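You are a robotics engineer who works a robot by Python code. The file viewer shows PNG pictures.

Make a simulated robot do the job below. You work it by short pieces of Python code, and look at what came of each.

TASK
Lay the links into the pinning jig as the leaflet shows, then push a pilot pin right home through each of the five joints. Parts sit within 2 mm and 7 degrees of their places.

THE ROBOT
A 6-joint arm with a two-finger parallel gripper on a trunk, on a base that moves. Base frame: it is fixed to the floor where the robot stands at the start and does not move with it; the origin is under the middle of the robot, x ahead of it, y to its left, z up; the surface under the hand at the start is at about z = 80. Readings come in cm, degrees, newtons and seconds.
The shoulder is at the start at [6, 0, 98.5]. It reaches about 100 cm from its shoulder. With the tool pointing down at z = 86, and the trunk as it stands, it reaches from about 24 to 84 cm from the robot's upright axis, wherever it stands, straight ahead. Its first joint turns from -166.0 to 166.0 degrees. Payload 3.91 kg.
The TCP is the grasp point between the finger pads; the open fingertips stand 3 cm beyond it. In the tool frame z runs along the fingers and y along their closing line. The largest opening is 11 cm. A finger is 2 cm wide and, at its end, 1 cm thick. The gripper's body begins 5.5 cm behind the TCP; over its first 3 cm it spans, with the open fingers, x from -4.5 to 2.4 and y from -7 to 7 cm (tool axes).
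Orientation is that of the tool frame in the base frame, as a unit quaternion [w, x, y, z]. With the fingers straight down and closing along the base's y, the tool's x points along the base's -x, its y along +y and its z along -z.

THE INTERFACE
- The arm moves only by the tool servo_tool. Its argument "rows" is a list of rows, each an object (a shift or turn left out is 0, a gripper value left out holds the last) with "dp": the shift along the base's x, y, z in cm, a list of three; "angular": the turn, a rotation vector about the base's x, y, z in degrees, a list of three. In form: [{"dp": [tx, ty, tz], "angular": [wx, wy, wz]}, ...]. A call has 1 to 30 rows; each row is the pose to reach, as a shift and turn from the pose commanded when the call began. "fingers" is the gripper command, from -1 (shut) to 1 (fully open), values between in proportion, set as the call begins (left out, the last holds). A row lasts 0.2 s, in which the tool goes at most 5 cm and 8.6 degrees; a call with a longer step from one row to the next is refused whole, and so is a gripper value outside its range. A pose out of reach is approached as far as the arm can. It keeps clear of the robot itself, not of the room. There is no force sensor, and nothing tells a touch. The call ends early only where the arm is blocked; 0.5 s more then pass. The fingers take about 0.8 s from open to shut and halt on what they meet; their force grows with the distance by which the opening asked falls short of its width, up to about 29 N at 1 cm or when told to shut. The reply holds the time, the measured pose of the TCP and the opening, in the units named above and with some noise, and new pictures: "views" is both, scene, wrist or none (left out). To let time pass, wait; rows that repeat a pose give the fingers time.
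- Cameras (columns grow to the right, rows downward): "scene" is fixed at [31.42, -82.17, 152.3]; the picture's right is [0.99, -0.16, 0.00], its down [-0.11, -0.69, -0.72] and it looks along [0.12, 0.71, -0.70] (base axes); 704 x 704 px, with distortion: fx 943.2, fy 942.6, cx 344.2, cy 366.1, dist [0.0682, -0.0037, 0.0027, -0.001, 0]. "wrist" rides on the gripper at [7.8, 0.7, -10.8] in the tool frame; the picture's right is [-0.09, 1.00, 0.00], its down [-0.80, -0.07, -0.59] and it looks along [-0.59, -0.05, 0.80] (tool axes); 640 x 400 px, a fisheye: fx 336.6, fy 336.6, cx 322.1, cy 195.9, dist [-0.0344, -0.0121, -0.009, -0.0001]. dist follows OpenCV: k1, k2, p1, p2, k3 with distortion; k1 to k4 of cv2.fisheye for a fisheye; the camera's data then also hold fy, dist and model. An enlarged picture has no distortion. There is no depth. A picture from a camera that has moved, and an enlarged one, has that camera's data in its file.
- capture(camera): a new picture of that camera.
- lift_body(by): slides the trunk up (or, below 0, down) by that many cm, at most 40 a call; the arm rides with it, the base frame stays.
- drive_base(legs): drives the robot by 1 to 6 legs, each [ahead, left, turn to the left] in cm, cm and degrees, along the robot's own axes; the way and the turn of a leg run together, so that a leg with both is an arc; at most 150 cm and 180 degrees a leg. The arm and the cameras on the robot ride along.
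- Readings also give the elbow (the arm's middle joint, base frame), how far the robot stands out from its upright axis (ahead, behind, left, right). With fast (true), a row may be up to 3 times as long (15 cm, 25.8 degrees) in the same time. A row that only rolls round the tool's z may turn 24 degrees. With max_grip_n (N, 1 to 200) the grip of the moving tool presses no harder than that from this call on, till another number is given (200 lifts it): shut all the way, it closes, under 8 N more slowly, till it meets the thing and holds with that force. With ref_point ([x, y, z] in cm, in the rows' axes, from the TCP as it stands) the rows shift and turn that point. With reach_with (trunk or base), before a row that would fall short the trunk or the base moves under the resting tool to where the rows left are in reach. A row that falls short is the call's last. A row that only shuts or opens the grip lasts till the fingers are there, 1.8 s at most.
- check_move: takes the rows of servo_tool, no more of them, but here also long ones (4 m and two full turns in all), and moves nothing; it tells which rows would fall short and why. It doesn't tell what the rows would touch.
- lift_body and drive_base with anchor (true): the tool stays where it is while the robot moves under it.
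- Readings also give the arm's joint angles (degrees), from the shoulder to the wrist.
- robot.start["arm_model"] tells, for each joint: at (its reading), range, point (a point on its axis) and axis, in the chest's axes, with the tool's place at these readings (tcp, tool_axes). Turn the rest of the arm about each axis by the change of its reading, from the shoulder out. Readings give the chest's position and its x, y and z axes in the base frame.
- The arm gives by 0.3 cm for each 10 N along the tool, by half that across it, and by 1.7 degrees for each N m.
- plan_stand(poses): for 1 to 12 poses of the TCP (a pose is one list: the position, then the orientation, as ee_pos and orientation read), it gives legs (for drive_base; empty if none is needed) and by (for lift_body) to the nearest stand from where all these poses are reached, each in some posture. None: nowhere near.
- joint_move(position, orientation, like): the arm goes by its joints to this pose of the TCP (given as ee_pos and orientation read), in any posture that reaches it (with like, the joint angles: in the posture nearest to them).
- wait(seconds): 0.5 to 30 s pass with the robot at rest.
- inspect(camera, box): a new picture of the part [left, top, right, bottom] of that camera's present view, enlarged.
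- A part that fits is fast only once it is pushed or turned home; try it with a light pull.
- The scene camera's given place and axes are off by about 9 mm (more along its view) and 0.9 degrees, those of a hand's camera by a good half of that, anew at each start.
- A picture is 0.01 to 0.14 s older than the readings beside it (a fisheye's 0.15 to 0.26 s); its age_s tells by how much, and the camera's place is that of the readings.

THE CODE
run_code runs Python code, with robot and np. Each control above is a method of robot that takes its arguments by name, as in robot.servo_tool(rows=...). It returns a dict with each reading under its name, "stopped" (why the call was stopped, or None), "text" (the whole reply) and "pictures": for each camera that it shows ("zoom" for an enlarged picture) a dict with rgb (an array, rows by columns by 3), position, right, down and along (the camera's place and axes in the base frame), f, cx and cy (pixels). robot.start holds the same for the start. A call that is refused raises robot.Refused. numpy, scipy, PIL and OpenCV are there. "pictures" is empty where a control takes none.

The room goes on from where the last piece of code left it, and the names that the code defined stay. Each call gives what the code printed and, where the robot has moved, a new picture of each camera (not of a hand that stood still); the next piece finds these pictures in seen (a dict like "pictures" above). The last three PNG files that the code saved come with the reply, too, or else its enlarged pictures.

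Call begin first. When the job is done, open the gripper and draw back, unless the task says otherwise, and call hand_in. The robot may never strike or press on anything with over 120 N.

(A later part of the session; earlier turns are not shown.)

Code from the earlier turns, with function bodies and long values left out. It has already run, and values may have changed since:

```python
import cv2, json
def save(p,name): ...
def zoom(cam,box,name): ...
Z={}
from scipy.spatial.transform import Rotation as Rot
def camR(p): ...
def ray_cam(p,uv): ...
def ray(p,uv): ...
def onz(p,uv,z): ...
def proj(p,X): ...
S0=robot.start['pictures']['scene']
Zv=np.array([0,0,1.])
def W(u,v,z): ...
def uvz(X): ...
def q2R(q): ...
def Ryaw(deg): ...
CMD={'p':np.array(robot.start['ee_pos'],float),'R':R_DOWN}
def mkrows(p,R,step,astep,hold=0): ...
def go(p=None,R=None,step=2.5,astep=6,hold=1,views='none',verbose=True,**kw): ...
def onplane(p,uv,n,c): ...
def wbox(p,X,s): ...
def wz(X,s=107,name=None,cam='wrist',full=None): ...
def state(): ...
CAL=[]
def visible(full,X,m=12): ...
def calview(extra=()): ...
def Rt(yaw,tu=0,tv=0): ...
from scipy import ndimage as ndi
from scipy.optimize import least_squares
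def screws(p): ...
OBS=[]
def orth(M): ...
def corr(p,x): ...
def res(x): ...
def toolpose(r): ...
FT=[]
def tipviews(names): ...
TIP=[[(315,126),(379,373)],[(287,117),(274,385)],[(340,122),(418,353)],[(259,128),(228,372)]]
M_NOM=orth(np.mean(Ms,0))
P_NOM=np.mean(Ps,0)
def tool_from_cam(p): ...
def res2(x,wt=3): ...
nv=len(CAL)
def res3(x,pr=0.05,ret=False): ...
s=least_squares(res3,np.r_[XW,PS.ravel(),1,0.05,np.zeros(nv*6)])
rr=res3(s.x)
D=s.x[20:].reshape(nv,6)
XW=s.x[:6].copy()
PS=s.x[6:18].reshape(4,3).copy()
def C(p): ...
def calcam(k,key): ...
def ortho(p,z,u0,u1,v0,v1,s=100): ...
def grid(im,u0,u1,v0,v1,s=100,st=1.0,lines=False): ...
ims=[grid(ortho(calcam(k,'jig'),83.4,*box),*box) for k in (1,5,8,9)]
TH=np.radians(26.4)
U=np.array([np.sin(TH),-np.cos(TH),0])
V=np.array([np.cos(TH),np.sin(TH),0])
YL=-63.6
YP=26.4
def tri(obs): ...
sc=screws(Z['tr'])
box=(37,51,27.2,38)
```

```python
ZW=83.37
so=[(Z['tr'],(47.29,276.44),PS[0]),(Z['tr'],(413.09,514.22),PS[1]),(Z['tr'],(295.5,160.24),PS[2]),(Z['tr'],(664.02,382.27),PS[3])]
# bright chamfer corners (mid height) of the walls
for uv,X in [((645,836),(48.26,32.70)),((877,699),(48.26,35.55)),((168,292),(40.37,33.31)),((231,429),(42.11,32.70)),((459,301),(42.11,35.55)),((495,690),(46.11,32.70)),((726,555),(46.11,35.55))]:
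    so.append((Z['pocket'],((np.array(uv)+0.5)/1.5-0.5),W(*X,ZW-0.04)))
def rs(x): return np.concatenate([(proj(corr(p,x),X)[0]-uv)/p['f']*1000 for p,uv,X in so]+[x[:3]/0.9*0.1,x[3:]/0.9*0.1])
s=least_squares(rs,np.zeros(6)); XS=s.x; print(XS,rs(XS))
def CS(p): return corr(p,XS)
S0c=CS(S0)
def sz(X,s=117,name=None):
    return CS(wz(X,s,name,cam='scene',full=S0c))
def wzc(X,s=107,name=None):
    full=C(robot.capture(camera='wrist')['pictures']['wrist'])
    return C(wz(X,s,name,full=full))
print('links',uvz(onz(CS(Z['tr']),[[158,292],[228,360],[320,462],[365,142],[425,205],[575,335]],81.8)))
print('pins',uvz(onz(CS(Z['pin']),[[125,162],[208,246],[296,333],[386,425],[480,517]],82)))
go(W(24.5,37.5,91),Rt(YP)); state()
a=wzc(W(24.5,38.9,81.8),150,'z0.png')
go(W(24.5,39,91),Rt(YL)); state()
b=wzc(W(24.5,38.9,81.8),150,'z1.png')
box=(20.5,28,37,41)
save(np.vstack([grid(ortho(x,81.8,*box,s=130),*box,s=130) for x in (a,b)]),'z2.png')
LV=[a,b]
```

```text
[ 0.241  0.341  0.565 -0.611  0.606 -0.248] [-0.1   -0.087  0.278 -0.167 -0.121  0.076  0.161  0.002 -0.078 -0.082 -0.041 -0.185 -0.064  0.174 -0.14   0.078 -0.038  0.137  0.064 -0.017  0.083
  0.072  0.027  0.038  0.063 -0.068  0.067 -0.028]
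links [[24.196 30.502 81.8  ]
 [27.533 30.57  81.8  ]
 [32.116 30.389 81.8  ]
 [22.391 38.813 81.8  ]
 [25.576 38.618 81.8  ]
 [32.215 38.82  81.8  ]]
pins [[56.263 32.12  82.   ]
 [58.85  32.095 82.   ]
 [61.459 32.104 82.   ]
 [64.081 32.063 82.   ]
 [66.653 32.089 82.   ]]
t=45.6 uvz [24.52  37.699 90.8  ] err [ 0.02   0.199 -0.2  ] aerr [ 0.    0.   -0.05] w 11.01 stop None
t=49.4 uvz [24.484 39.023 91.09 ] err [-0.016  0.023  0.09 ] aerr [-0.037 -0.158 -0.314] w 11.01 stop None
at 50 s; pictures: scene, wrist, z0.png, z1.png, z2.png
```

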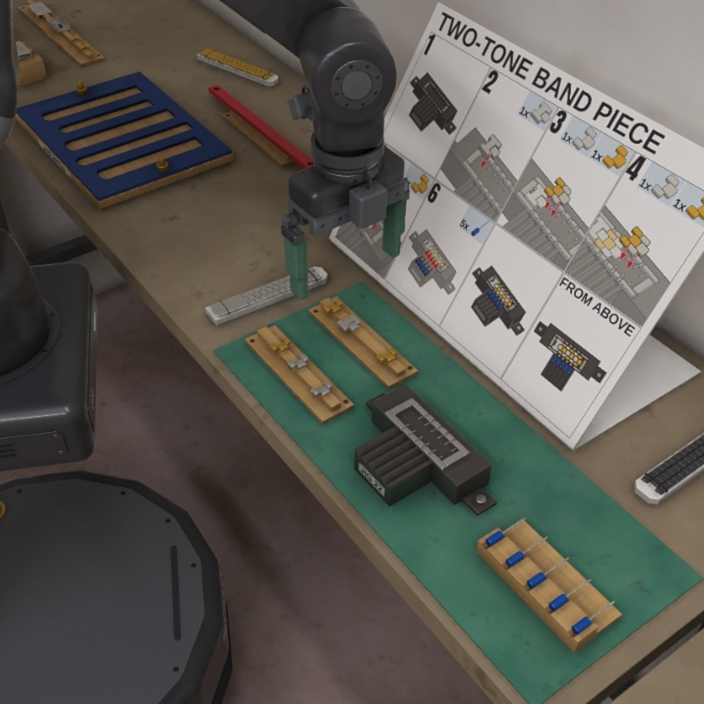

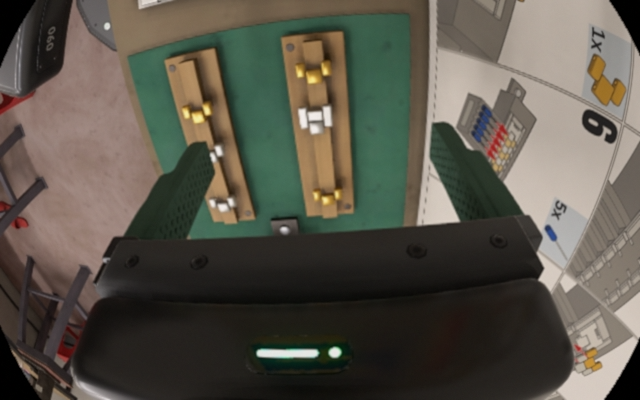

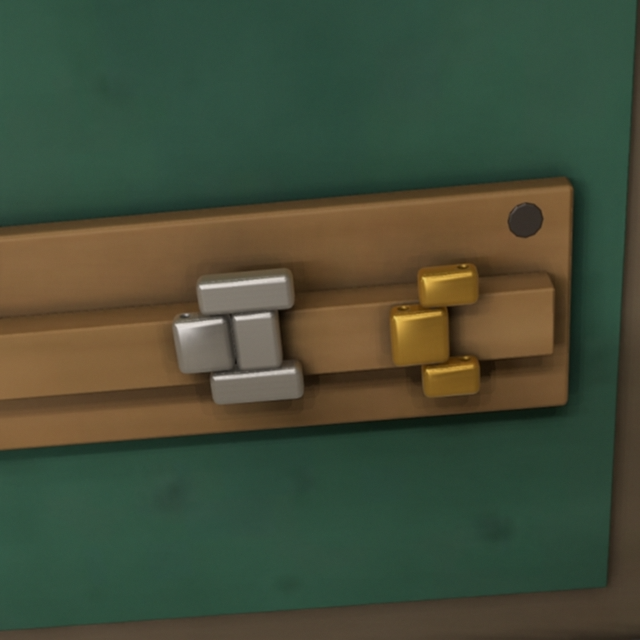

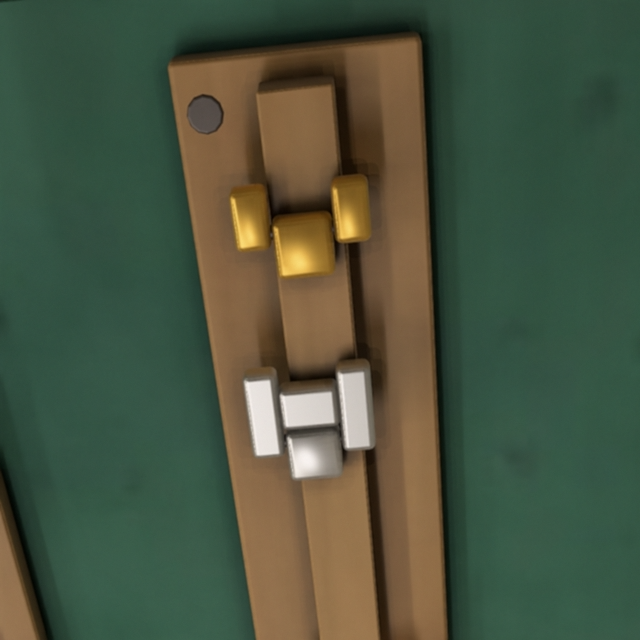

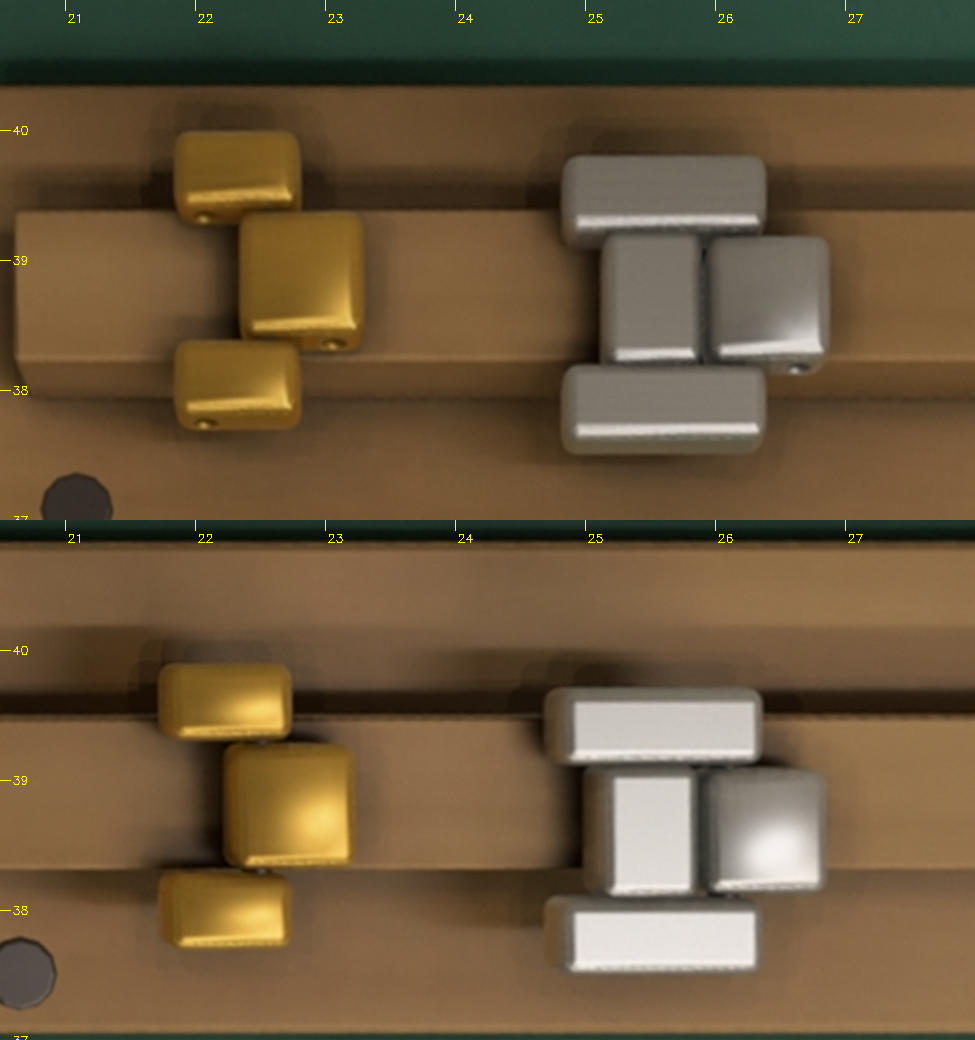

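```python
def snap(X,s=200):
    r=state(); full=C(robot.capture(camera='wrist')['pictures']['wrist'])
    raw=wz(X,s,None,full=full); z=C(raw)
    pc,Rc=tool_from_cam(raw)
    return {'z':z,'raw':raw,'full':full,'ee':np.array(r['ee_pos']),'Ree':q2R(r['orientation']),'pc':pc,'Rc':Rc,'cmd':CMD['p'].copy(),'Rcmd':CMD['R'],'w':r['width'],'j':r['joint angles'],'t':r['clock']}
JV=[]
JC=W(42.5,33.2,83.2)
go(W(43,34.4,91),Rt(YL)); JV.append(snap(JC))
p=W(43,34.4,88)
for d in [(0,0,0),(0,0,0),(0.1,0,0),(0.2,0,0),(0.3,0,0),(0.2,0,0),(0.1,0,0),(0,0,0),(0,0.1,0),(0,0.2,0),(0,0.1,0),(0,0,0),(0,-0.1,0),(0,-0.1,-0.2),(0,-0.1,-0.4),(0,-0.1,-0.6),(0,-0.1,-0.4)]:
    go(p+W(*d),verbose=False); JV.append(snap(JC))
for j in JV: print(uvz(j['cmd']),uvz(j['ee']-j['cmd']),uvz(j['pc']-j['cmd']),uvz((j['Rc']*j['Rcmd'].inv()).as_rotvec(degrees=True)),j['j'])
save(JV[-1]['z'],'z0.png')
```

```text
t=52.6 uvz [43.071 34.385 90.92 ] err [ 0.071 -0.015 -0.08 ] aerr [0.097 0.06  0.002] w 11.01 stop None
[43.  34.4 91. ] [ 0.062 -0.01  -0.09 ] [ 0.04   0.134 -0.057] [-0.004 -0.046  0.068] [20.3, 37.3, 0.0, 86.5, 0.0, 56.1, 43.4]
[43.  34.4 88. ] [-0.001  0.066 -0.06 ] [-0.059  0.034  0.   ] [-0.044  0.051  0.081] [20.3, 40.0, 0.0, 88.1, 0.0, 51.9, 43.3]
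[43.  34.4 88. ] [-0.006  0.057 -0.05 ] [-0.059  0.034  0.   ] [-0.044  0.051  0.081] [20.3, 40.0, 0.0, 88.1, 0.0, 51.9, 43.3]
[43.1 34.4 88. ] [-0.088  0.003 -0.03 ] [ 0.027 -0.02  -0.03 ] [-0.053  0.128  0.019] [20.5, 40.1, 0.0, 87.8, 0.0, 52.0, 43.2]
[43.2 34.4 88. ] [0.031 0.151 0.09 ] [-0.007  0.059 -0.093] [-0.023 -0.078 -0.003] [20.5, 40.2, 0.0, 87.6, 0.0, 52.2, 43.2]
[43.3 34.4 88. ] [-0.069  0.151  0.09 ] [-0.116  0.064 -0.093] [-0.021 -0.079 -0.003] [20.5, 40.2, 0.0, 87.6, 0.0, 52.2, 43.2]
[43.2 34.4 88. ] [0.031 0.151 0.09 ] [-0.016  0.064 -0.093] [-0.021 -0.079 -0.003] [20.5, 40.2, 0.0, 87.6, 0.0, 52.2, 43.2]
[43.1 34.4 88. ] [-0.029 -0.015 -0.05 ] [-0.13   0.03  -0.041] [ 0.006  0.13  -0.023] [20.4, 40.1, 0.0, 87.8, 0.0, 52.1, 43.2]
[43.  34.4 88. ] [-0.028 -0.033  0.02 ] [-0.036 -0.059 -0.009] [-0.011  0.044  0.003] [20.4, 40.0, 0.0, 88.0, 0.0, 52.0, 43.3]
[43.  34.5 88. ] [0.07  0.019 0.06 ] [ 0.008  0.044 -0.099] [-0.092  0.047 -0.03 ] [20.3, 40.0, 0.0, 87.9, 0.0, 52.1, 43.4]
[43.  34.6 88. ] [-0.104  0.017  0.08 ] [-0.072  0.097  0.105] [-0.008  0.015 -0.08 ] [20.1, 40.0, 0.0, 87.8, 0.0, 52.2, 43.5]
[43.  34.5 88. ] [-0.005 -0.155  0.05 ] [-0.069 -0.026  0.07 ] [ 0.059  0.122 -0.004] [20.2, 39.9, 0.0, 87.9, 0.0, 52.1, 43.4]
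[43.  34.4 88. ] [-0.073  0.056  0.21 ] [-0.183  0.014  0.248] [-0.062 -0.007 -0.042] [20.3, 39.8, 0.0, 88.0, 0.0, 52.1, 43.4]
[43.  34.3 88. ] [0.04 0.   0.07] [-0.19  -0.024  0.024] [0.008 0.017 0.068] [20.4, 39.7, 0.0, 88.2, 0.0, 52.0, 43.3]
[43.  34.3 87.8] [-0.161 -0.067  0.04 ] [-0.05   0.028  0.063] [-0.007  0.026  0.007] [20.4, 40.0, 0.0, 88.1, 0.0, 51.8, 43.2]
[43.  34.3 87.6] [0.209 0.095 0.03 ] [-0.12   0.03  -0.012] [-0.091  0.069  0.076] [20.4, 40.3, 0.0, 88.2, 0.0, 51.4, 43.3]
[43.  34.3 87.4] [ 0.142  0.005 -0.14 ] [-0.077 -0.017  0.077] [ 0.009  0.068 -0.087] [20.5, 40.5, 0.0, 88.2, 0.0, 51.2, 43.2]
[43.  34.3 87.6] [-0.041 -0.027  0.03 ] [-0.129  0.232  0.03 ] [ 0.121  0.036 -0.022] [20.4, 40.3, 0.0, 88.2, 0.0, 51.5, 43.3]
at 71 s; pictures: scene, wrist, z0.png
```

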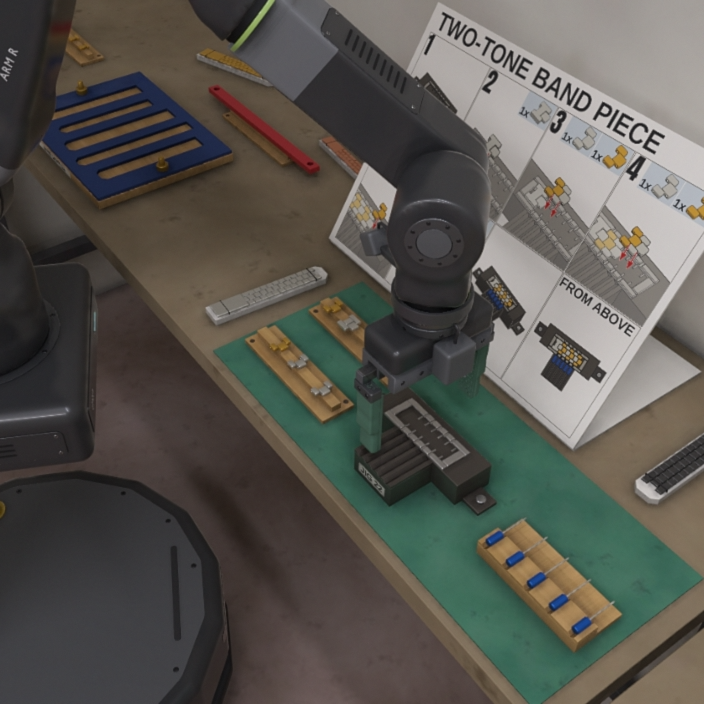

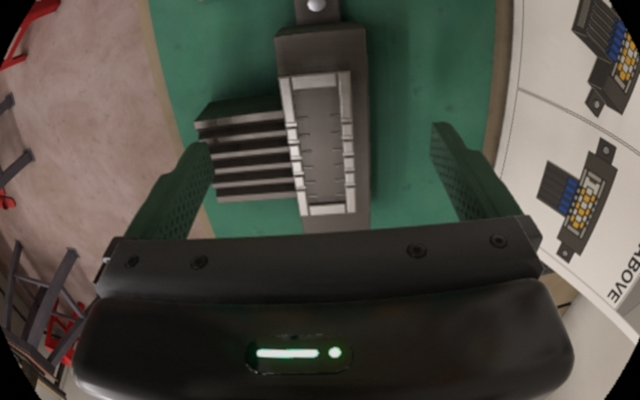

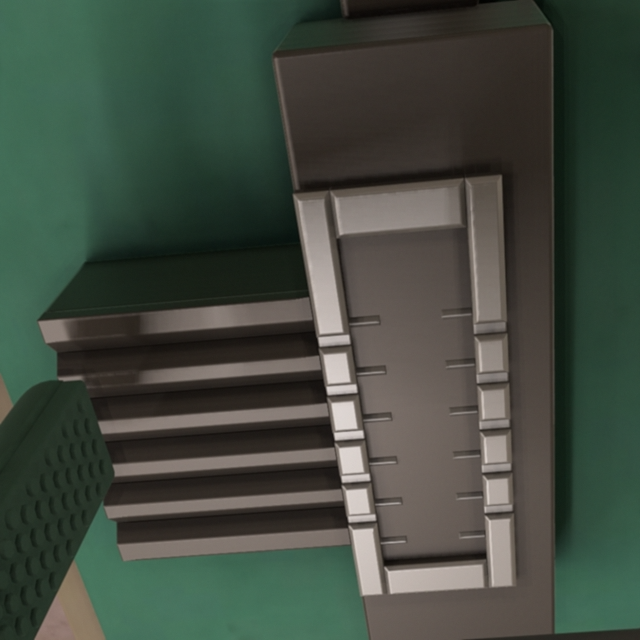

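```python
box=(37,49.5,27.2,38)
save(grid(ortho(JV[-1]['z'],83.37,*box,s=90),*box,s=90),'z0.png')
a=wzc(W(43,34.4,83.3),90)
box=(40,45,32.3,36.5)
save(grid(ortho(a,83.37,*box,s=220),*box,s=220,st=0.5),'z1.png')
print(uvz(a['position']))
```

```text
[35.164 35.404 98.989]
at 71 s; pictures: z0.png, z1.png
```

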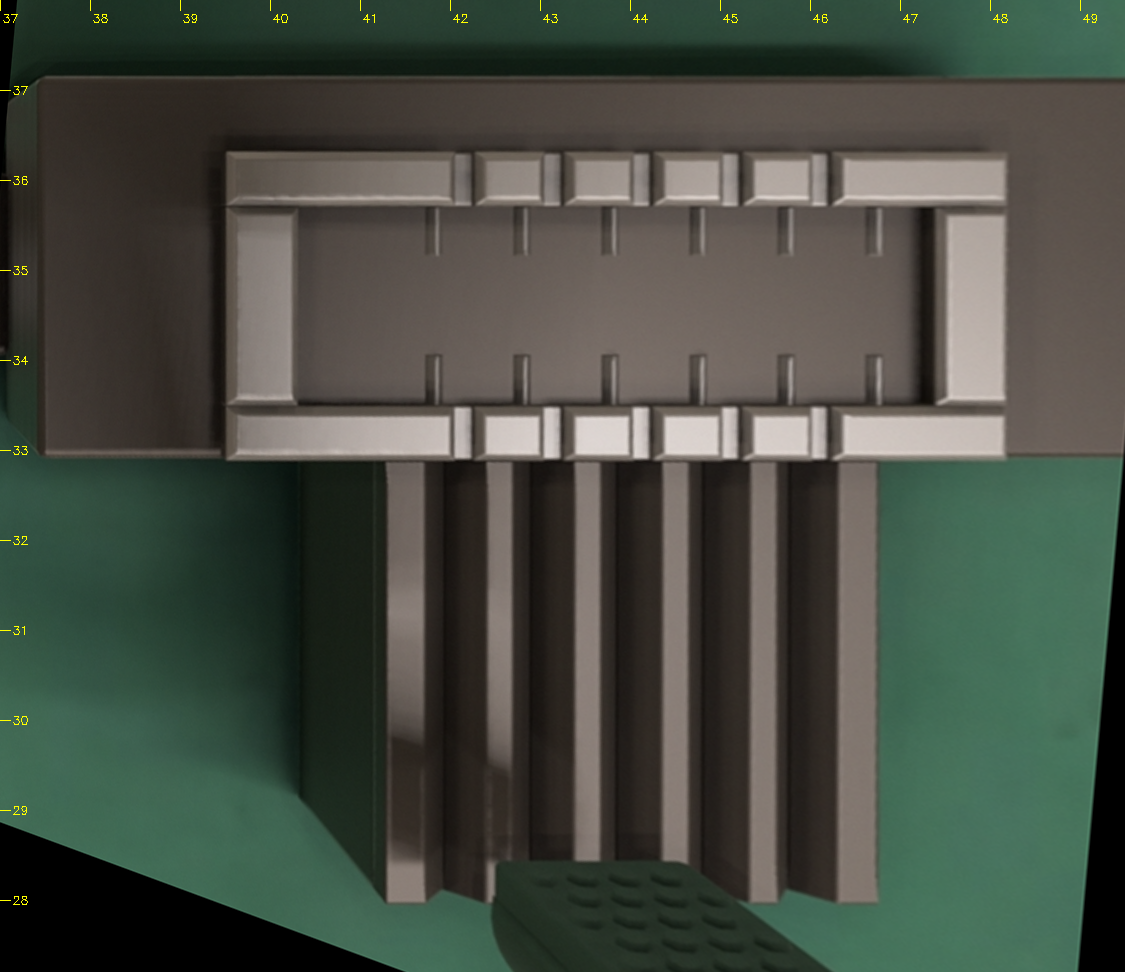

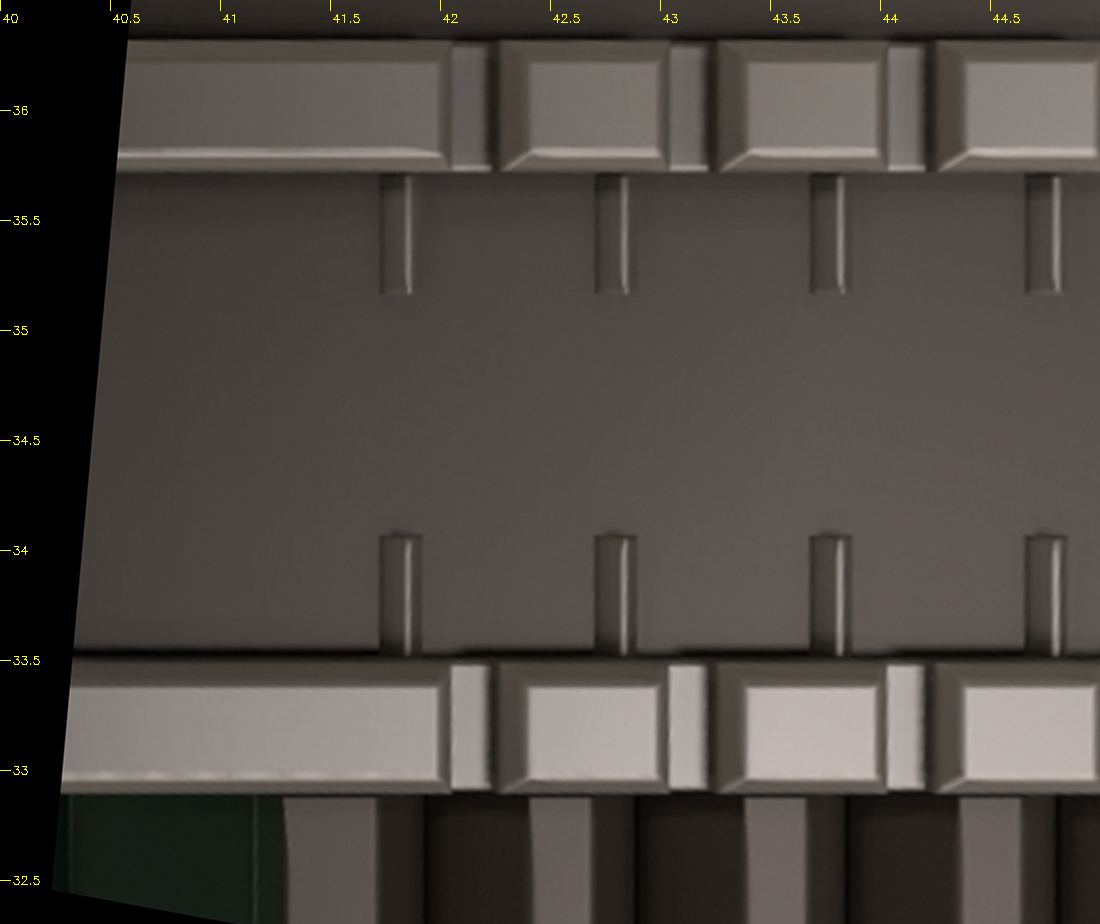

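```python
for p,R in [(W(46,34.4,88),Rt(YL)),(W(40,34.4,88.5),Rt(YL)),(W(43,32,90),Rt(-20)),(W(44,31,88),Rt(YP)),(W(42,29,88),Rt(YP)),(W(47,33,89),Rt(YP)),(W(45,32,90),Rt(70))]:
    go(p,R,verbose=False); JV.append(snap(JC if abs((R*Rt(YL).inv()).as_rotvec(degrees=True)[2])<5 else W(44,32.5,83.2),220))
go(W(44,31,90),Rt(YP))
save(JV[-4]['z'],'z0.png'); save(JV[-3]['z'],'z1.png')
box=(37,51,27.2,38)
save(grid(ortho(JV[-4]['z'],83.27,*box,s=85),*box,s=85),'z2.png')
```

```text
t=86.9 uvz [43.93  31.123 89.99 ] err [-0.07   0.123 -0.01 ] aerr [-0.249 -0.059 -0.05 ] w 11.01 stop None
at 87 s; pictures: scene, wrist, z0.png, z1.png, z2.png
```

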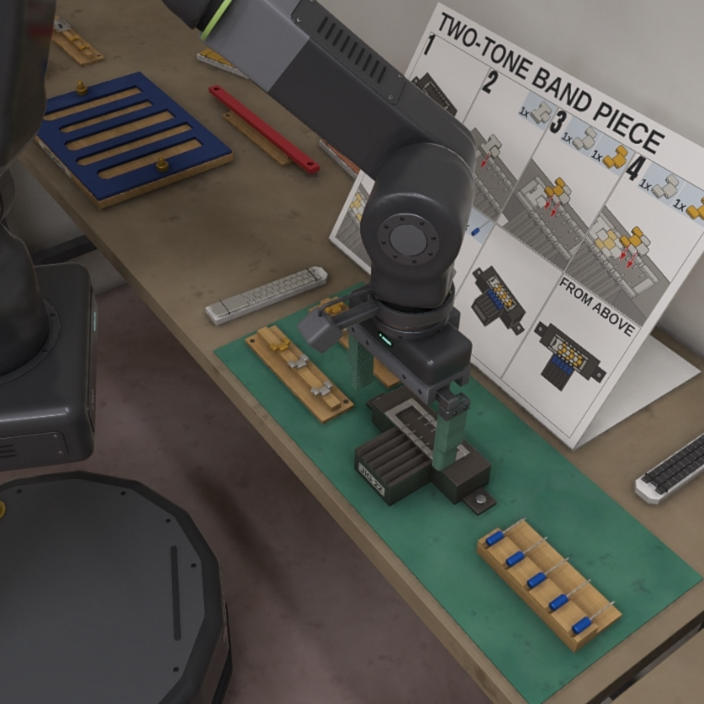

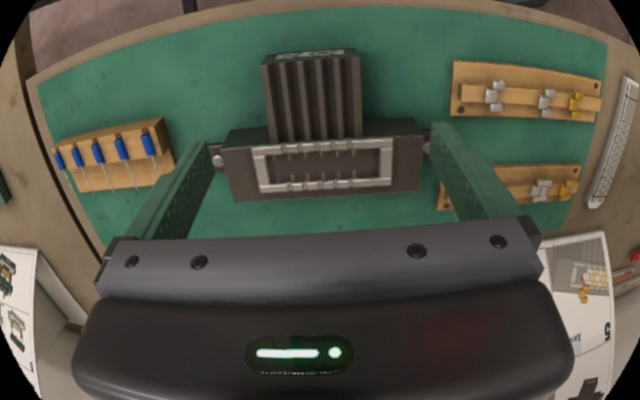

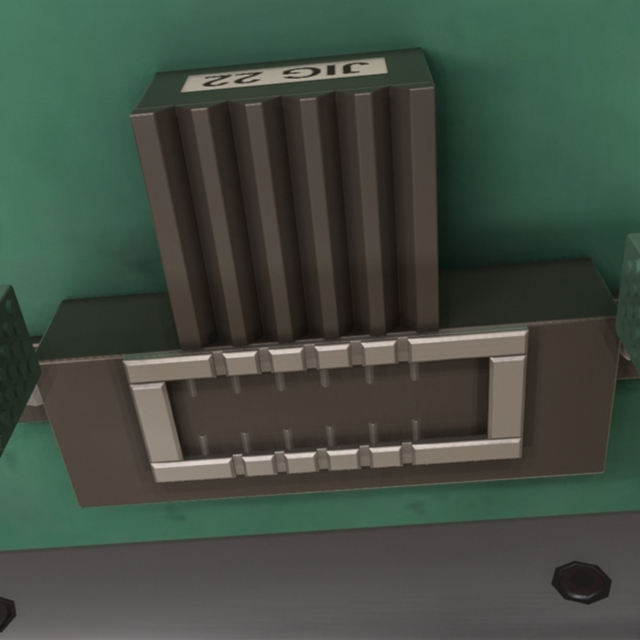

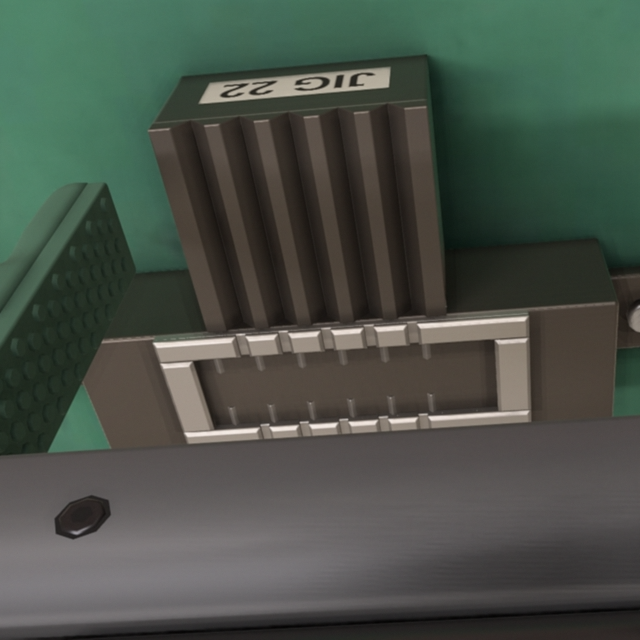

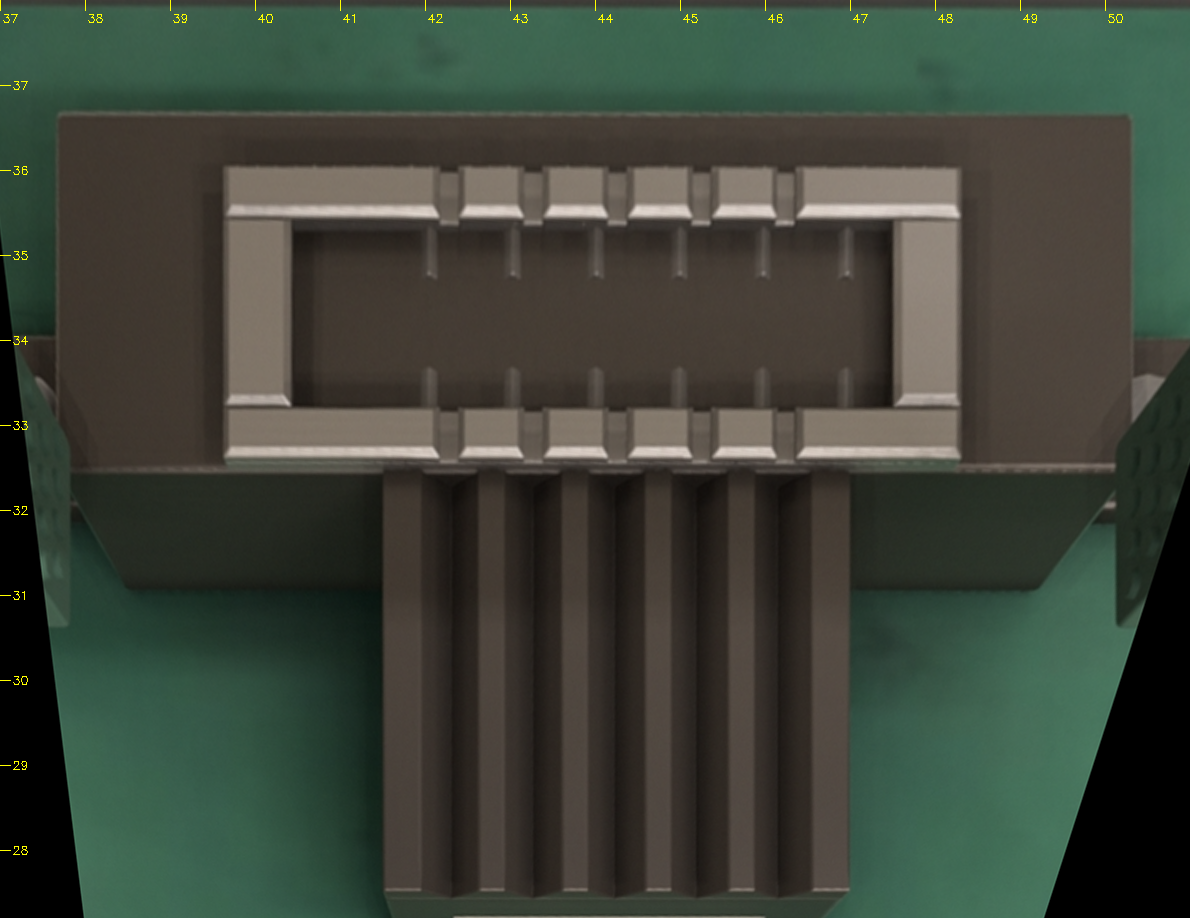

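```python
def hitbox(o,X,lo,hi):
    d=X-o; d=np.where(np.abs(d)<1e-9,1e-9,d)
    t1=(np.array(lo)-o)/d; t2=(np.array(hi)-o)/d
    a=np.minimum(t1,t2).max(-1); b=np.maximum(t1,t2).min(-1)
    return (a<b)&(b>0)&(a<1)
PC_T=P_NOM+XW[:3]@M_NOM      # true camera place in tool frame
MC_T=Rot.from_rotvec(np.radians(XW[3:6])).as_matrix().T@M_NOM
def tool_of(q):
    Rm=orth(camR(q)).T@MC_T; return np.array(q['position'])-Rm@PC_T, Rot.from_matrix(Rm)
def occl(q,X,w,extra=()):
    p,R=tool_of(q); Xt=R.inv().apply(X-p); o=PC_T
    bs=[([-1.2,w/2-0.15,-6],[1.2,w/2+1.25,3.15]),([-1.2,-w/2-1.25,-6],[1.2,-w/2+0.15,3.15]),([-1.3,w/2,-6],[1.3,w/2+1.9,0.6]),([-1.3,-w/2-1.9,-6],[1.3,-w/2,0.6]),([-4.5,-7.3,-9],[2.5,7.3,-5.3])]+list(extra)
    m=np.zeros(len(X),bool)
    for lo,hi in bs: m|=hitbox(o,Xt,lo,hi)
    return m
def chans(q):
    im=q['rgb'].astype(np.float32); L=im.mean(2)
    return {'L':np.log(L+12),'G':(im[...,1]-im[...,0])/(im[...,1]+im[...,0]+20)*2}
blk=[(39.8,41.9)]+[(42.55+k,42.97+k) for k in range(4)]+[(46.6,48.1)]
EJ=[dict(n='b+v',ax='u',c=36.97,z=83.0,iv=[(38,50)],ch='G',pol=1),
    dict(n='b-v',ax='u',c=32.68,z=83.0,iv=[(47.4,50),(37.9,39.2)],ch='G',pol=-1),
    dict(n='b-u',ax='v',c=37.6,z=83.0,iv=[(33,36.7)],ch='G',pol=-1),
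    dict(n='b+u',ax='v',c=50.4,z=83.0,iv=[(35.4,36.7)],ch='G',pol=1),
    dict(n='w+v',ax='u',c=36.11,z=83.27,iv=blk,ch='L',pol=-1),
    dict(n='w-u',ax='v',c=39.62,z=83.27,iv=[(33.5,35.3)],ch='L',pol=1),
    dict(n='w+u',ax='v',c=48.3,z=83.27,iv=[(33.5,35.3)],ch='L',pol=-1),
    dict(n='gend',ax='u',c=27.7,z=83.15,iv=[(41.6,41.85),(46.7,46.95)]+[(42.68+k,42.86+k) for k in range(4)],ch='G',pol=-1),
    dict(n='g-u',ax='v',c=41.48,z=83.15,iv=[(28,32.3)],ch='G',pol=-1),
    dict(n='g+u',ax='v',c=47.05,z=83.15,iv=[(28,32.3)],ch='G',pol=1)]
for k in range(5):
    EJ.append(dict(n='rf%d'%k,ax='v',c=41.93+k,z=83.15,iv=[(28,32.3)],ch='L',pol=-1))
    EJ.append(dict(n='rr%d'%k,ax='v',c=42.62+k,z=83.15,iv=[(28,32.3)],ch='L',pol=1))
def epts(e,t,c):
    t,c=np.broadcast_arrays(t,c)
    return (t[...,None]*U+c[...,None]*V if e['ax']=='u' else c[...,None]*U+t[...,None]*V)+e['z']*Zv
def measure(q,E,w,rng=0.3,extra=(),CH=None,occ=True):
    CH=CH or chans(q); out=[]; H,Wd=q['rgb'].shape[:2]
    ds=np.arange(-rng-0.06,rng+0.0601,0.01)
    for ei,e in enumerate(E):
        for a,b in e['iv']:
            n=max(1,int(round((b-a)/0.4))); ed=np.linspace(a,b,n+1)
            for t0,t1 in zip(ed[:-1],ed[1:]):
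                ts=np.linspace(t0,t1,9); X=epts(e,ts[:,None],e['c']+ds[None,:])
                m=proj(q,X.reshape(-1,3))
                if m.min()<2 or m[:,0].max()>Wd-3 or m[:,1].max()>H-3: continue
                if occ and occl(q,X[::4,::6].reshape(-1,3),w,extra).any(): continue
                pr=ndi.map_coordinates(CH[e['ch']],[m[:,1],m[:,0]],order=1).reshape(9,-1).mean(0)
                g=ndi.gaussian_filter1d(pr,1.8,order=1)*e['pol']
                i=6+np.argmax(g[6:-6])
                if g[i]<0.018 or g[i]<g[i-1] or g[i]<g[i+1]: continue
                dd=ds[i]+0.01*0.5*(g[i-1]-g[i+1])/(g[i-1]-2*g[i]+g[i+1]-1e-12)
                Xm=epts(e,np.array((t0+t1)/2),np.array(e['c']+dd))
                out.append((ei,*ray_cam(q,proj(q,Xm))[0],g[i]))
    return np.array(out).reshape(-1,5)
def shifted(q,x):
    # shift (uvz) and turn (deg, uvz axes) about the fingertips
    q2=dict(q); B=np.array([U,V,Zv]); Rr=Rot.from_rotvec(np.radians(x[3:6]@B))
    p,R=tool_of(q); piv=p+R.apply([0,0,3])
    q2['position']=piv+Rr.apply(np.array(q['position'])-piv)+x[:3]@B
    q2['right'],q2['down'],q2['along']=Rr.apply(camR(q)); return q2
def eres(q,M,E,cs=None,zs=None):
    ei=M[:,0].astype(int); d=uvz(M[:,1:4]@camR(q)); o=uvz(q['position'])
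    cs=np.array([e['c'] for e in E]) if cs is None else cs; zs=np.array([e['z'] for e in E]) if zs is None else zs
    ax=np.array([e['ax']=='u' for e in E])[ei].astype(int)
    P=o+d*((zs[ei]-o[2])/d[:,2])[:,None]
    return P[np.arange(len(P)),ax]-cs[ei]
def locate(q,E,w,extra=(),sig=0.015,rp=0.07,rngs=(0.35,0.12,0.06)):
    CH=chans(q); x=np.zeros(6)
    for rng in rngs:
        M=measure(shifted(q,x),E,w,rng,extra,CH)
        def f(x):
            r=eres(shifted(q,x),M,E)/sig; r=np.sign(r)*np.sqrt(2*np.log1p(r*r/2))
            return np.r_[r*0.5,x[:3]/0.3,x[3:]/rp]
        if rng==rngs[0]:
            r0=eres(q,M,E); ax=np.array([e['ax']=='u' for e in E])[M[:,0].astype(int)]
            x[0]=-np.median(r0[~ax]) if (~ax).any() else 0; x[1]=-np.median(r0[ax]) if ax.any() else 0
        s=least_squares(f,x); x=s.x
    r=eres(shifted(q,x),M,E); sd=np.sqrt(np.diag(np.linalg.inv(s.jac.T@s.jac)))
    return shifted(q,x),x,M,r,sd
for j in JV:
    q,x,M,r,sd=locate(j['z'],EJ,j['w'],rngs=(0.35,0.15,0.1)); j['x']=x; j['M']=M
    print(uvz(j['cmd']),x,len(M),round(np.median(np.abs(r)),3))
```

```text
[43.  34.4 91. ] [-0.013 -0.081 -0.033 -0.015 -0.029  0.011] 201 0.012
[43.  34.4 88. ] [-0.004 -0.083 -0.052 -0.013 -0.023 -0.002] 188 0.011
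[43.  34.4 88. ] [-0.003 -0.085 -0.047 -0.012 -0.023 -0.001] 188 0.011
[43.1 34.4 88. ] [-0.011 -0.029  0.018 -0.016 -0.023  0.019] 187 0.011
[43.2 34.4 88. ] [ 0.025 -0.043  0.064 -0.016 -0.028  0.016] 188 0.011
[43.3 34.4 88. ] [ 0.032 -0.048  0.067 -0.016 -0.027  0.018] 189 0.011
[43.2 34.4 88. ] [ 0.032 -0.048  0.067 -0.016 -0.028  0.016] 188 0.011
[43.1 34.4 88. ] [ 0.146 -0.073  0.058 -0.019 -0.024  0.029] 187 0.011
[43.  34.4 88. ] [ 0.055 -0.022  0.023 -0.018 -0.025  0.021] 188 0.011
[43.  34.5 88. ] [-0.022 -0.118  0.151 -0.017 -0.025  0.021] 186 0.01
[43.  34.6 88. ] [ 0.025 -0.12   0.001 -0.02  -0.023  0.037] 177 0.011
[43.  34.5 88. ] [ 0.002 -0.015  0.051 -0.019 -0.023  0.024] 186 0.01
[43.  34.4 88. ] [ 0.095 -0.038 -0.123 -0.016 -0.024  0.032] 187 0.011
[43.  34.3 88. ] [ 0.071 -0.062  0.071 -0.015 -0.024  0.001] 189 0.01
[43.  34.3 87.8] [ 0.032 -0.058  0.034 -0.018 -0.025  0.02 ] 188 0.011
[43.  34.3 87.6] [ 0.094 -0.034  0.06  -0.01  -0.021 -0.01 ] 185 0.01
[43.  34.3 87.4] [ 0.092 -0.019 -0.    -0.021 -0.024  0.039] 176 0.01
[43.  34.3 87.6] [ 0.101 -0.238  0.061 -0.024 -0.023  0.028] 183 0.009
[46.  34.4 88. ] [-0.007  0.024  0.045 -0.02  -0.004  0.039] 181 0.01
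[40.  34.4 88.5] [ 0.049 -0.186  0.119 -0.015 -0.024 -0.003] 163 0.005
[43. 32. 90.] [ 0.122 -0.01   0.123 -0.023 -0.008 -0.004] 185 0.007
[44. 31. 88.] [ 0.009 -0.008  0.085 -0.044 -0.054  0.031] 197 0.011
[42. 29. 88.] [-0.038  0.097  0.135 -0.006 -0.003 -0.003] 141 0.004
[47. 33. 89.] [-0.05   0.019  0.098 -0.031 -0.008  0.037] 181 0.01
[45. 32. 90.] [-0.054 -0.003 -0.014 -0.046 -0.003 -0.019] 188 0.012
at 87 s; pictures: none, as the robot has not moved
```

```python
from scipy.sparse import lil_matrix
VW=[]
seenk=set()
for j in JV:
    key=tuple(np.round(j['z']['position'],1))
    if key in seenk: continue
    seenk.add(key); VW.append(dict(q=j['z'],w=j['w'],x=j['x'].copy(),ee=uvz(j['ee']-j['pc']),sp=0.08))
for k,d in enumerate(CAL):
    if 'jig' in d['z'] and k in (1,5,7,8,9):
        VW.append(dict(q=calcam(k,'jig'),w=11,x=np.zeros(6),ee=None,sp=0.05))
ne=len(EJ)
for it,rng in enumerate((0.12,0.06)):
    for v in VW: v['M']=measure(shifted(v['q'],v['x']),EJ,v['w'],rng)
    c0=np.array([e['c'] for e in EJ]); z0=np.array([e['z'] for e in EJ])
    def f(x):
        cs=x[:ne]; zs=x[ne:2*ne]; o=[]
        for i,v in enumerate(VW):
            xi=x[2*ne+6*i:2*ne+6*i+6]
            r=eres(shifted(v['q'],xi),v['M'],EJ,cs,zs)/0.008; o.append(np.sign(r)*np.sqrt(2*np.log1p(r*r/2))*0.35)
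            o.append(xi[:3]/v['sp']); o.append(xi[3:]/0.06)
            if v['ee'] is not None: o.append((xi[:3]-v['ee'])/0.08)
        o.append((zs-z0)/0.2); o.append((cs-c0)/0.2)
        return np.concatenate(o)
    s=least_squares(f,np.r_[c0,z0,np.concatenate([v['x'] for v in VW])],max_nfev=25)
    for i,e in enumerate(EJ): e['c']=s.x[i]; e['z']=s.x[ne+i]
    for i,v in enumerate(VW): v['x']=s.x[2*ne+6*i:2*ne+6*i+6]
allr=[(v['M'][:,0],eres(shifted(v['q'],v['x']),v['M'],EJ)) for v in VW]
ei=np.concatenate([a for a,b in allr]); r=np.concatenate([b for a,b in allr])
for i,e in enumerate(EJ): print(e['n'],round(e['c'],3),round(e['z'],3),(ei==i).sum(),np.round(np.percentile(np.abs(r[ei==i]),[50,90]),3))
for v in VW: print(v['x'])
for j in JV:
    q,x,M,r,sd=locate(j['z'],EJ,j['w']); p,R=tool_of(q)
    print(uvz(j['cmd']),'true-cmd',uvz(p+R.apply([0,0,3])-j['cmd']-j['Rcmd'].apply([0,0,3])),uvz((R*j['Rcmd'].inv()).as_rotvec(degrees=True)),round(np.median(np.abs(r)),3),sd[:3])
```

```text
b+v 37.028 82.98 668 [0.003 0.011]
b-v 32.655 82.991 177 [0.007 0.03 ]
b-u 37.544 83.018 101 [0.004 0.009]
b+u 50.479 83.05 11 [0.006 0.01 ]
w+v 36.137 83.258 312 [0.003 0.007]
w-u 39.615 83.269 103 [0.002 0.006]
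w+u 48.334 83.278 87 [0.003 0.012]
gend 27.61 83.07 72 [0.004 0.008]
g-u 41.472 83.073 267 [0.003 0.008]
g+u 47.07 83.089 242 [0.002 0.006]
rf0 41.945 83.047 276 [0.003 0.007]
rr0 42.626 83.091 258 [0.003 0.013]
rf1 42.943 83.048 256 [0.002 0.005]
rr1 43.623 83.087 249 [0.001 0.006]
rf2 43.94 83.051 249 [0.001 0.003]
rr2 44.62 83.081 251 [0.001 0.005]
rf3 44.937 83.057 252 [0.001 0.004]
rr3 45.618 83.076 254 [0.001 0.006]
rf4 45.933 83.062 265 [0.001 0.004]
rr4 46.616 83.071 257 [0.001 0.005]
[-0.049 -0.041 -0.004  0.011  0.006 -0.041]
[-0.026 -0.037 -0.074  0.015  0.002 -0.042]
[-0.031  0.018 -0.009  0.011 -0.01  -0.013]
[-0.008  0.001  0.058  0.003  0.015  0.009]
[ 0.123 -0.025  0.03  -0.003 -0.011  0.016]
[0.027 0.024 0.006 0.002 0.002 0.004]
[-0.044 -0.07   0.123  0.002 -0.009  0.012]
[ 0.001 -0.071 -0.026 -0.009  0.004  0.049]
[-0.015  0.034  0.014 -0.006 -0.011  0.014]
[ 0.069  0.008 -0.141  0.012  0.018  0.026]
[ 0.049 -0.016  0.044  0.002 -0.002 -0.025]
[ 0.006 -0.011  0.013  0.002 -0.001  0.007]
[ 0.077  0.015  0.024  0.019 -0.009 -0.042]
[ 0.074  0.032 -0.044 -0.017 -0.009  0.061]
[ 0.078 -0.187  0.028 -0.022 -0.001  0.038]
[-0.012  0.071  0.002  0.004 -0.003  0.016]
[ 0.054 -0.126  0.038 -0.01  -0.008  0.008]
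[ 0.112  0.044  0.087  0.02   0.004 -0.024]
[ 0.009  0.027  0.076 -0.002 -0.048  0.025]
[-0.033  0.004  0.059 -0.003 -0.     0.005]
[-0.041  0.077  0.059 -0.006 -0.02   0.034]
[-0.026  0.029 -0.011 -0.015 -0.004 -0.034]
[ 0.018 -0.021  0.    -0.007 -0.    -0.005]
[-0.001 -0.014  0.012  0.001  0.001 -0.008]
[ 0.02  -0.014 -0.028  0.002  0.009  0.007]
[ 0.017 -0.014 -0.041  0.004 -0.013  0.015]
[ 0.022 -0.009 -0.034 -0.01  -0.005 -0.014]
[43.  34.4 91. ] true-cmd [-0.009  0.094 -0.057] [ 0.01  -0.045  0.031] 0.002 [0.009 0.008 0.019]
[43.  34.4 88. ] true-cmd [-0.087 -0.004 -0.076] [-0.03   0.048  0.051] 0.002 [0.009 0.005 0.018]
[43.  34.4 88. ] true-cmd [-0.086 -0.006 -0.071] [-0.03   0.047  0.05 ] 0.002 [0.009 0.005 0.018]
[43.1 34.4 88. ] true-cmd [-0.009 -0.004 -0.042] [-0.042  0.116  0.014] 0.002 [0.009 0.005 0.018]
[43.2 34.4 88. ] true-cmd [-0.01   0.059 -0.037] [-0.02  -0.069  0.015] 0.002 [0.009 0.005 0.018]
[43.3 34.4 88. ] true-cmd [-0.111  0.06  -0.035] [-0.018 -0.069  0.014] 0.002 [0.009 0.005 0.018]
[43.2 34.4 88. ] true-cmd [-0.01   0.06  -0.036] [-0.018 -0.07   0.013] 0.002 [0.009 0.005 0.018]
[43.1 34.4 88. ] true-cmd [-0.013  0.006 -0.012] [ 0.006  0.121 -0.   ] 0.001 [0.009 0.005 0.018]
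[43.  34.4 88. ] true-cmd [-0.01  -0.035 -0.006] [-0.009  0.044  0.015] 0.002 [0.009 0.005 0.018]
[43.  34.5 88. ] true-cmd [-0.041 -0.03   0.028] [-0.086  0.043 -0.008] 0.001 [0.009 0.005 0.018]
[43.  34.6 88. ] true-cmd [-0.072  0.026  0.077] [-0.015  0.016 -0.025] 0.001 [0.009 0.005 0.018]
[43.  34.5 88. ] true-cmd [-0.092  0.012  0.086] [0.053 0.114 0.016] 0.002 [0.009 0.005 0.018]
[43.  34.4 88. ] true-cmd [-0.111  0.02   0.098] [-0.056 -0.005 -0.009] 0.001 [0.009 0.005 0.018]
[43.  34.3 88. ] true-cmd [-0.144 -0.039  0.071] [0.014 0.017 0.05 ] 0.002 [0.009 0.005 0.018]
[43.  34.3 87.8] true-cmd [-0.045  0.018  0.075] [-0.005  0.026  0.021] 0.001 [0.009 0.005 0.018]
[43.  34.3 87.6] true-cmd [-0.048  0.041  0.015] [-0.073  0.063  0.046] 0.002 [0.009 0.005 0.018]
[43.  34.3 87.4] true-cmd [-0.009  0.016  0.038] [-0.003  0.068 -0.021] 0.002 [0.009 0.005 0.018]
[43.  34.3 87.6] true-cmd [-0.052  0.052  0.057] [0.102 0.038 0.022] 0.002 [0.009 0.005 0.018]
[46.  34.4 88. ] true-cmd [0.031 0.107 0.042] [0.015 0.037 0.017] 0.004 [0.008 0.005 0.017]
[40.  34.4 88.5] true-cmd [-0.066 -0.091  0.213] [ 0.002  0.004 -0.021] 0.008 [0.013 0.007 0.023]
[43. 32. 90.] true-cmd [-0.111 -0.021 -0.008] [-0.021  0.005  0.053] 0.002 [0.008 0.011 0.019]
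[44. 31. 88.] true-cmd [-0.116 -0.123 -0.065] [-0.205  0.11  -0.   ] 0.003 [0.004 0.011 0.015]
[42. 29. 88.] true-cmd [-0.172 -0.247 -0.006] [-0.179  0.034 -0.08 ] 0.002 [0.006 0.018 0.021]
[47. 33. 89.] true-cmd [-0.116 -0.105  0.082] [-0.194  0.107 -0.085] 0.002 [0.005 0.011 0.017]
[45. 32. 90.] true-cmd [-0.048 -0.18   0.036] [-0.1    0.263  0.146] 0.003 [0.007 0.011 0.018]
at 87 s; pictures: none, as the robot has not moved
```

```python
TV=[]
for p,R,X in [(W(30,30.4,89),Rt(YP),W(30,30.4,81.5)),(W(25,30.4,89),Rt(YP),W(25,30.4,81.5)),(W(30,37,89),Rt(YP),W(31,38.9,81.5)),(W(24,37,89),Rt(YP),W(24,38.9,81.5)),
              (W(24,30.4,88.5),Rt(YL),W(24.5,30.4,81.5)),(W(30.5,30.4,88.5),Rt(YL),W(30.5,30.4,81.5)),(W(31.5,38.9,88.5),Rt(YL),W(31.5,38.9,81.5)),(W(24,38.9,88.5),Rt(YL),W(24,38.9,81.5))]:
    go(p,R,verbose=False); TV.append(snap(X,200))
b1=(20,35.2,28,33); b2=(20,35.2,36.4,41.4)
save(np.vstack([grid(ortho(TV[i]['z'],80.66,*b,s=70),*b,s=70) for i,b in ((0,b1),(4,b1),(5,b1))]),'z0.png')
save(np.vstack([grid(ortho(TV[i]['z'],80.66,*b,s=70),*b,s=70) for i,b in ((2,b2),(6,b2),(7,b2))]),'z1.png')
```

```text
at 104 s; pictures: scene, wrist, z0.png, z1.png
```

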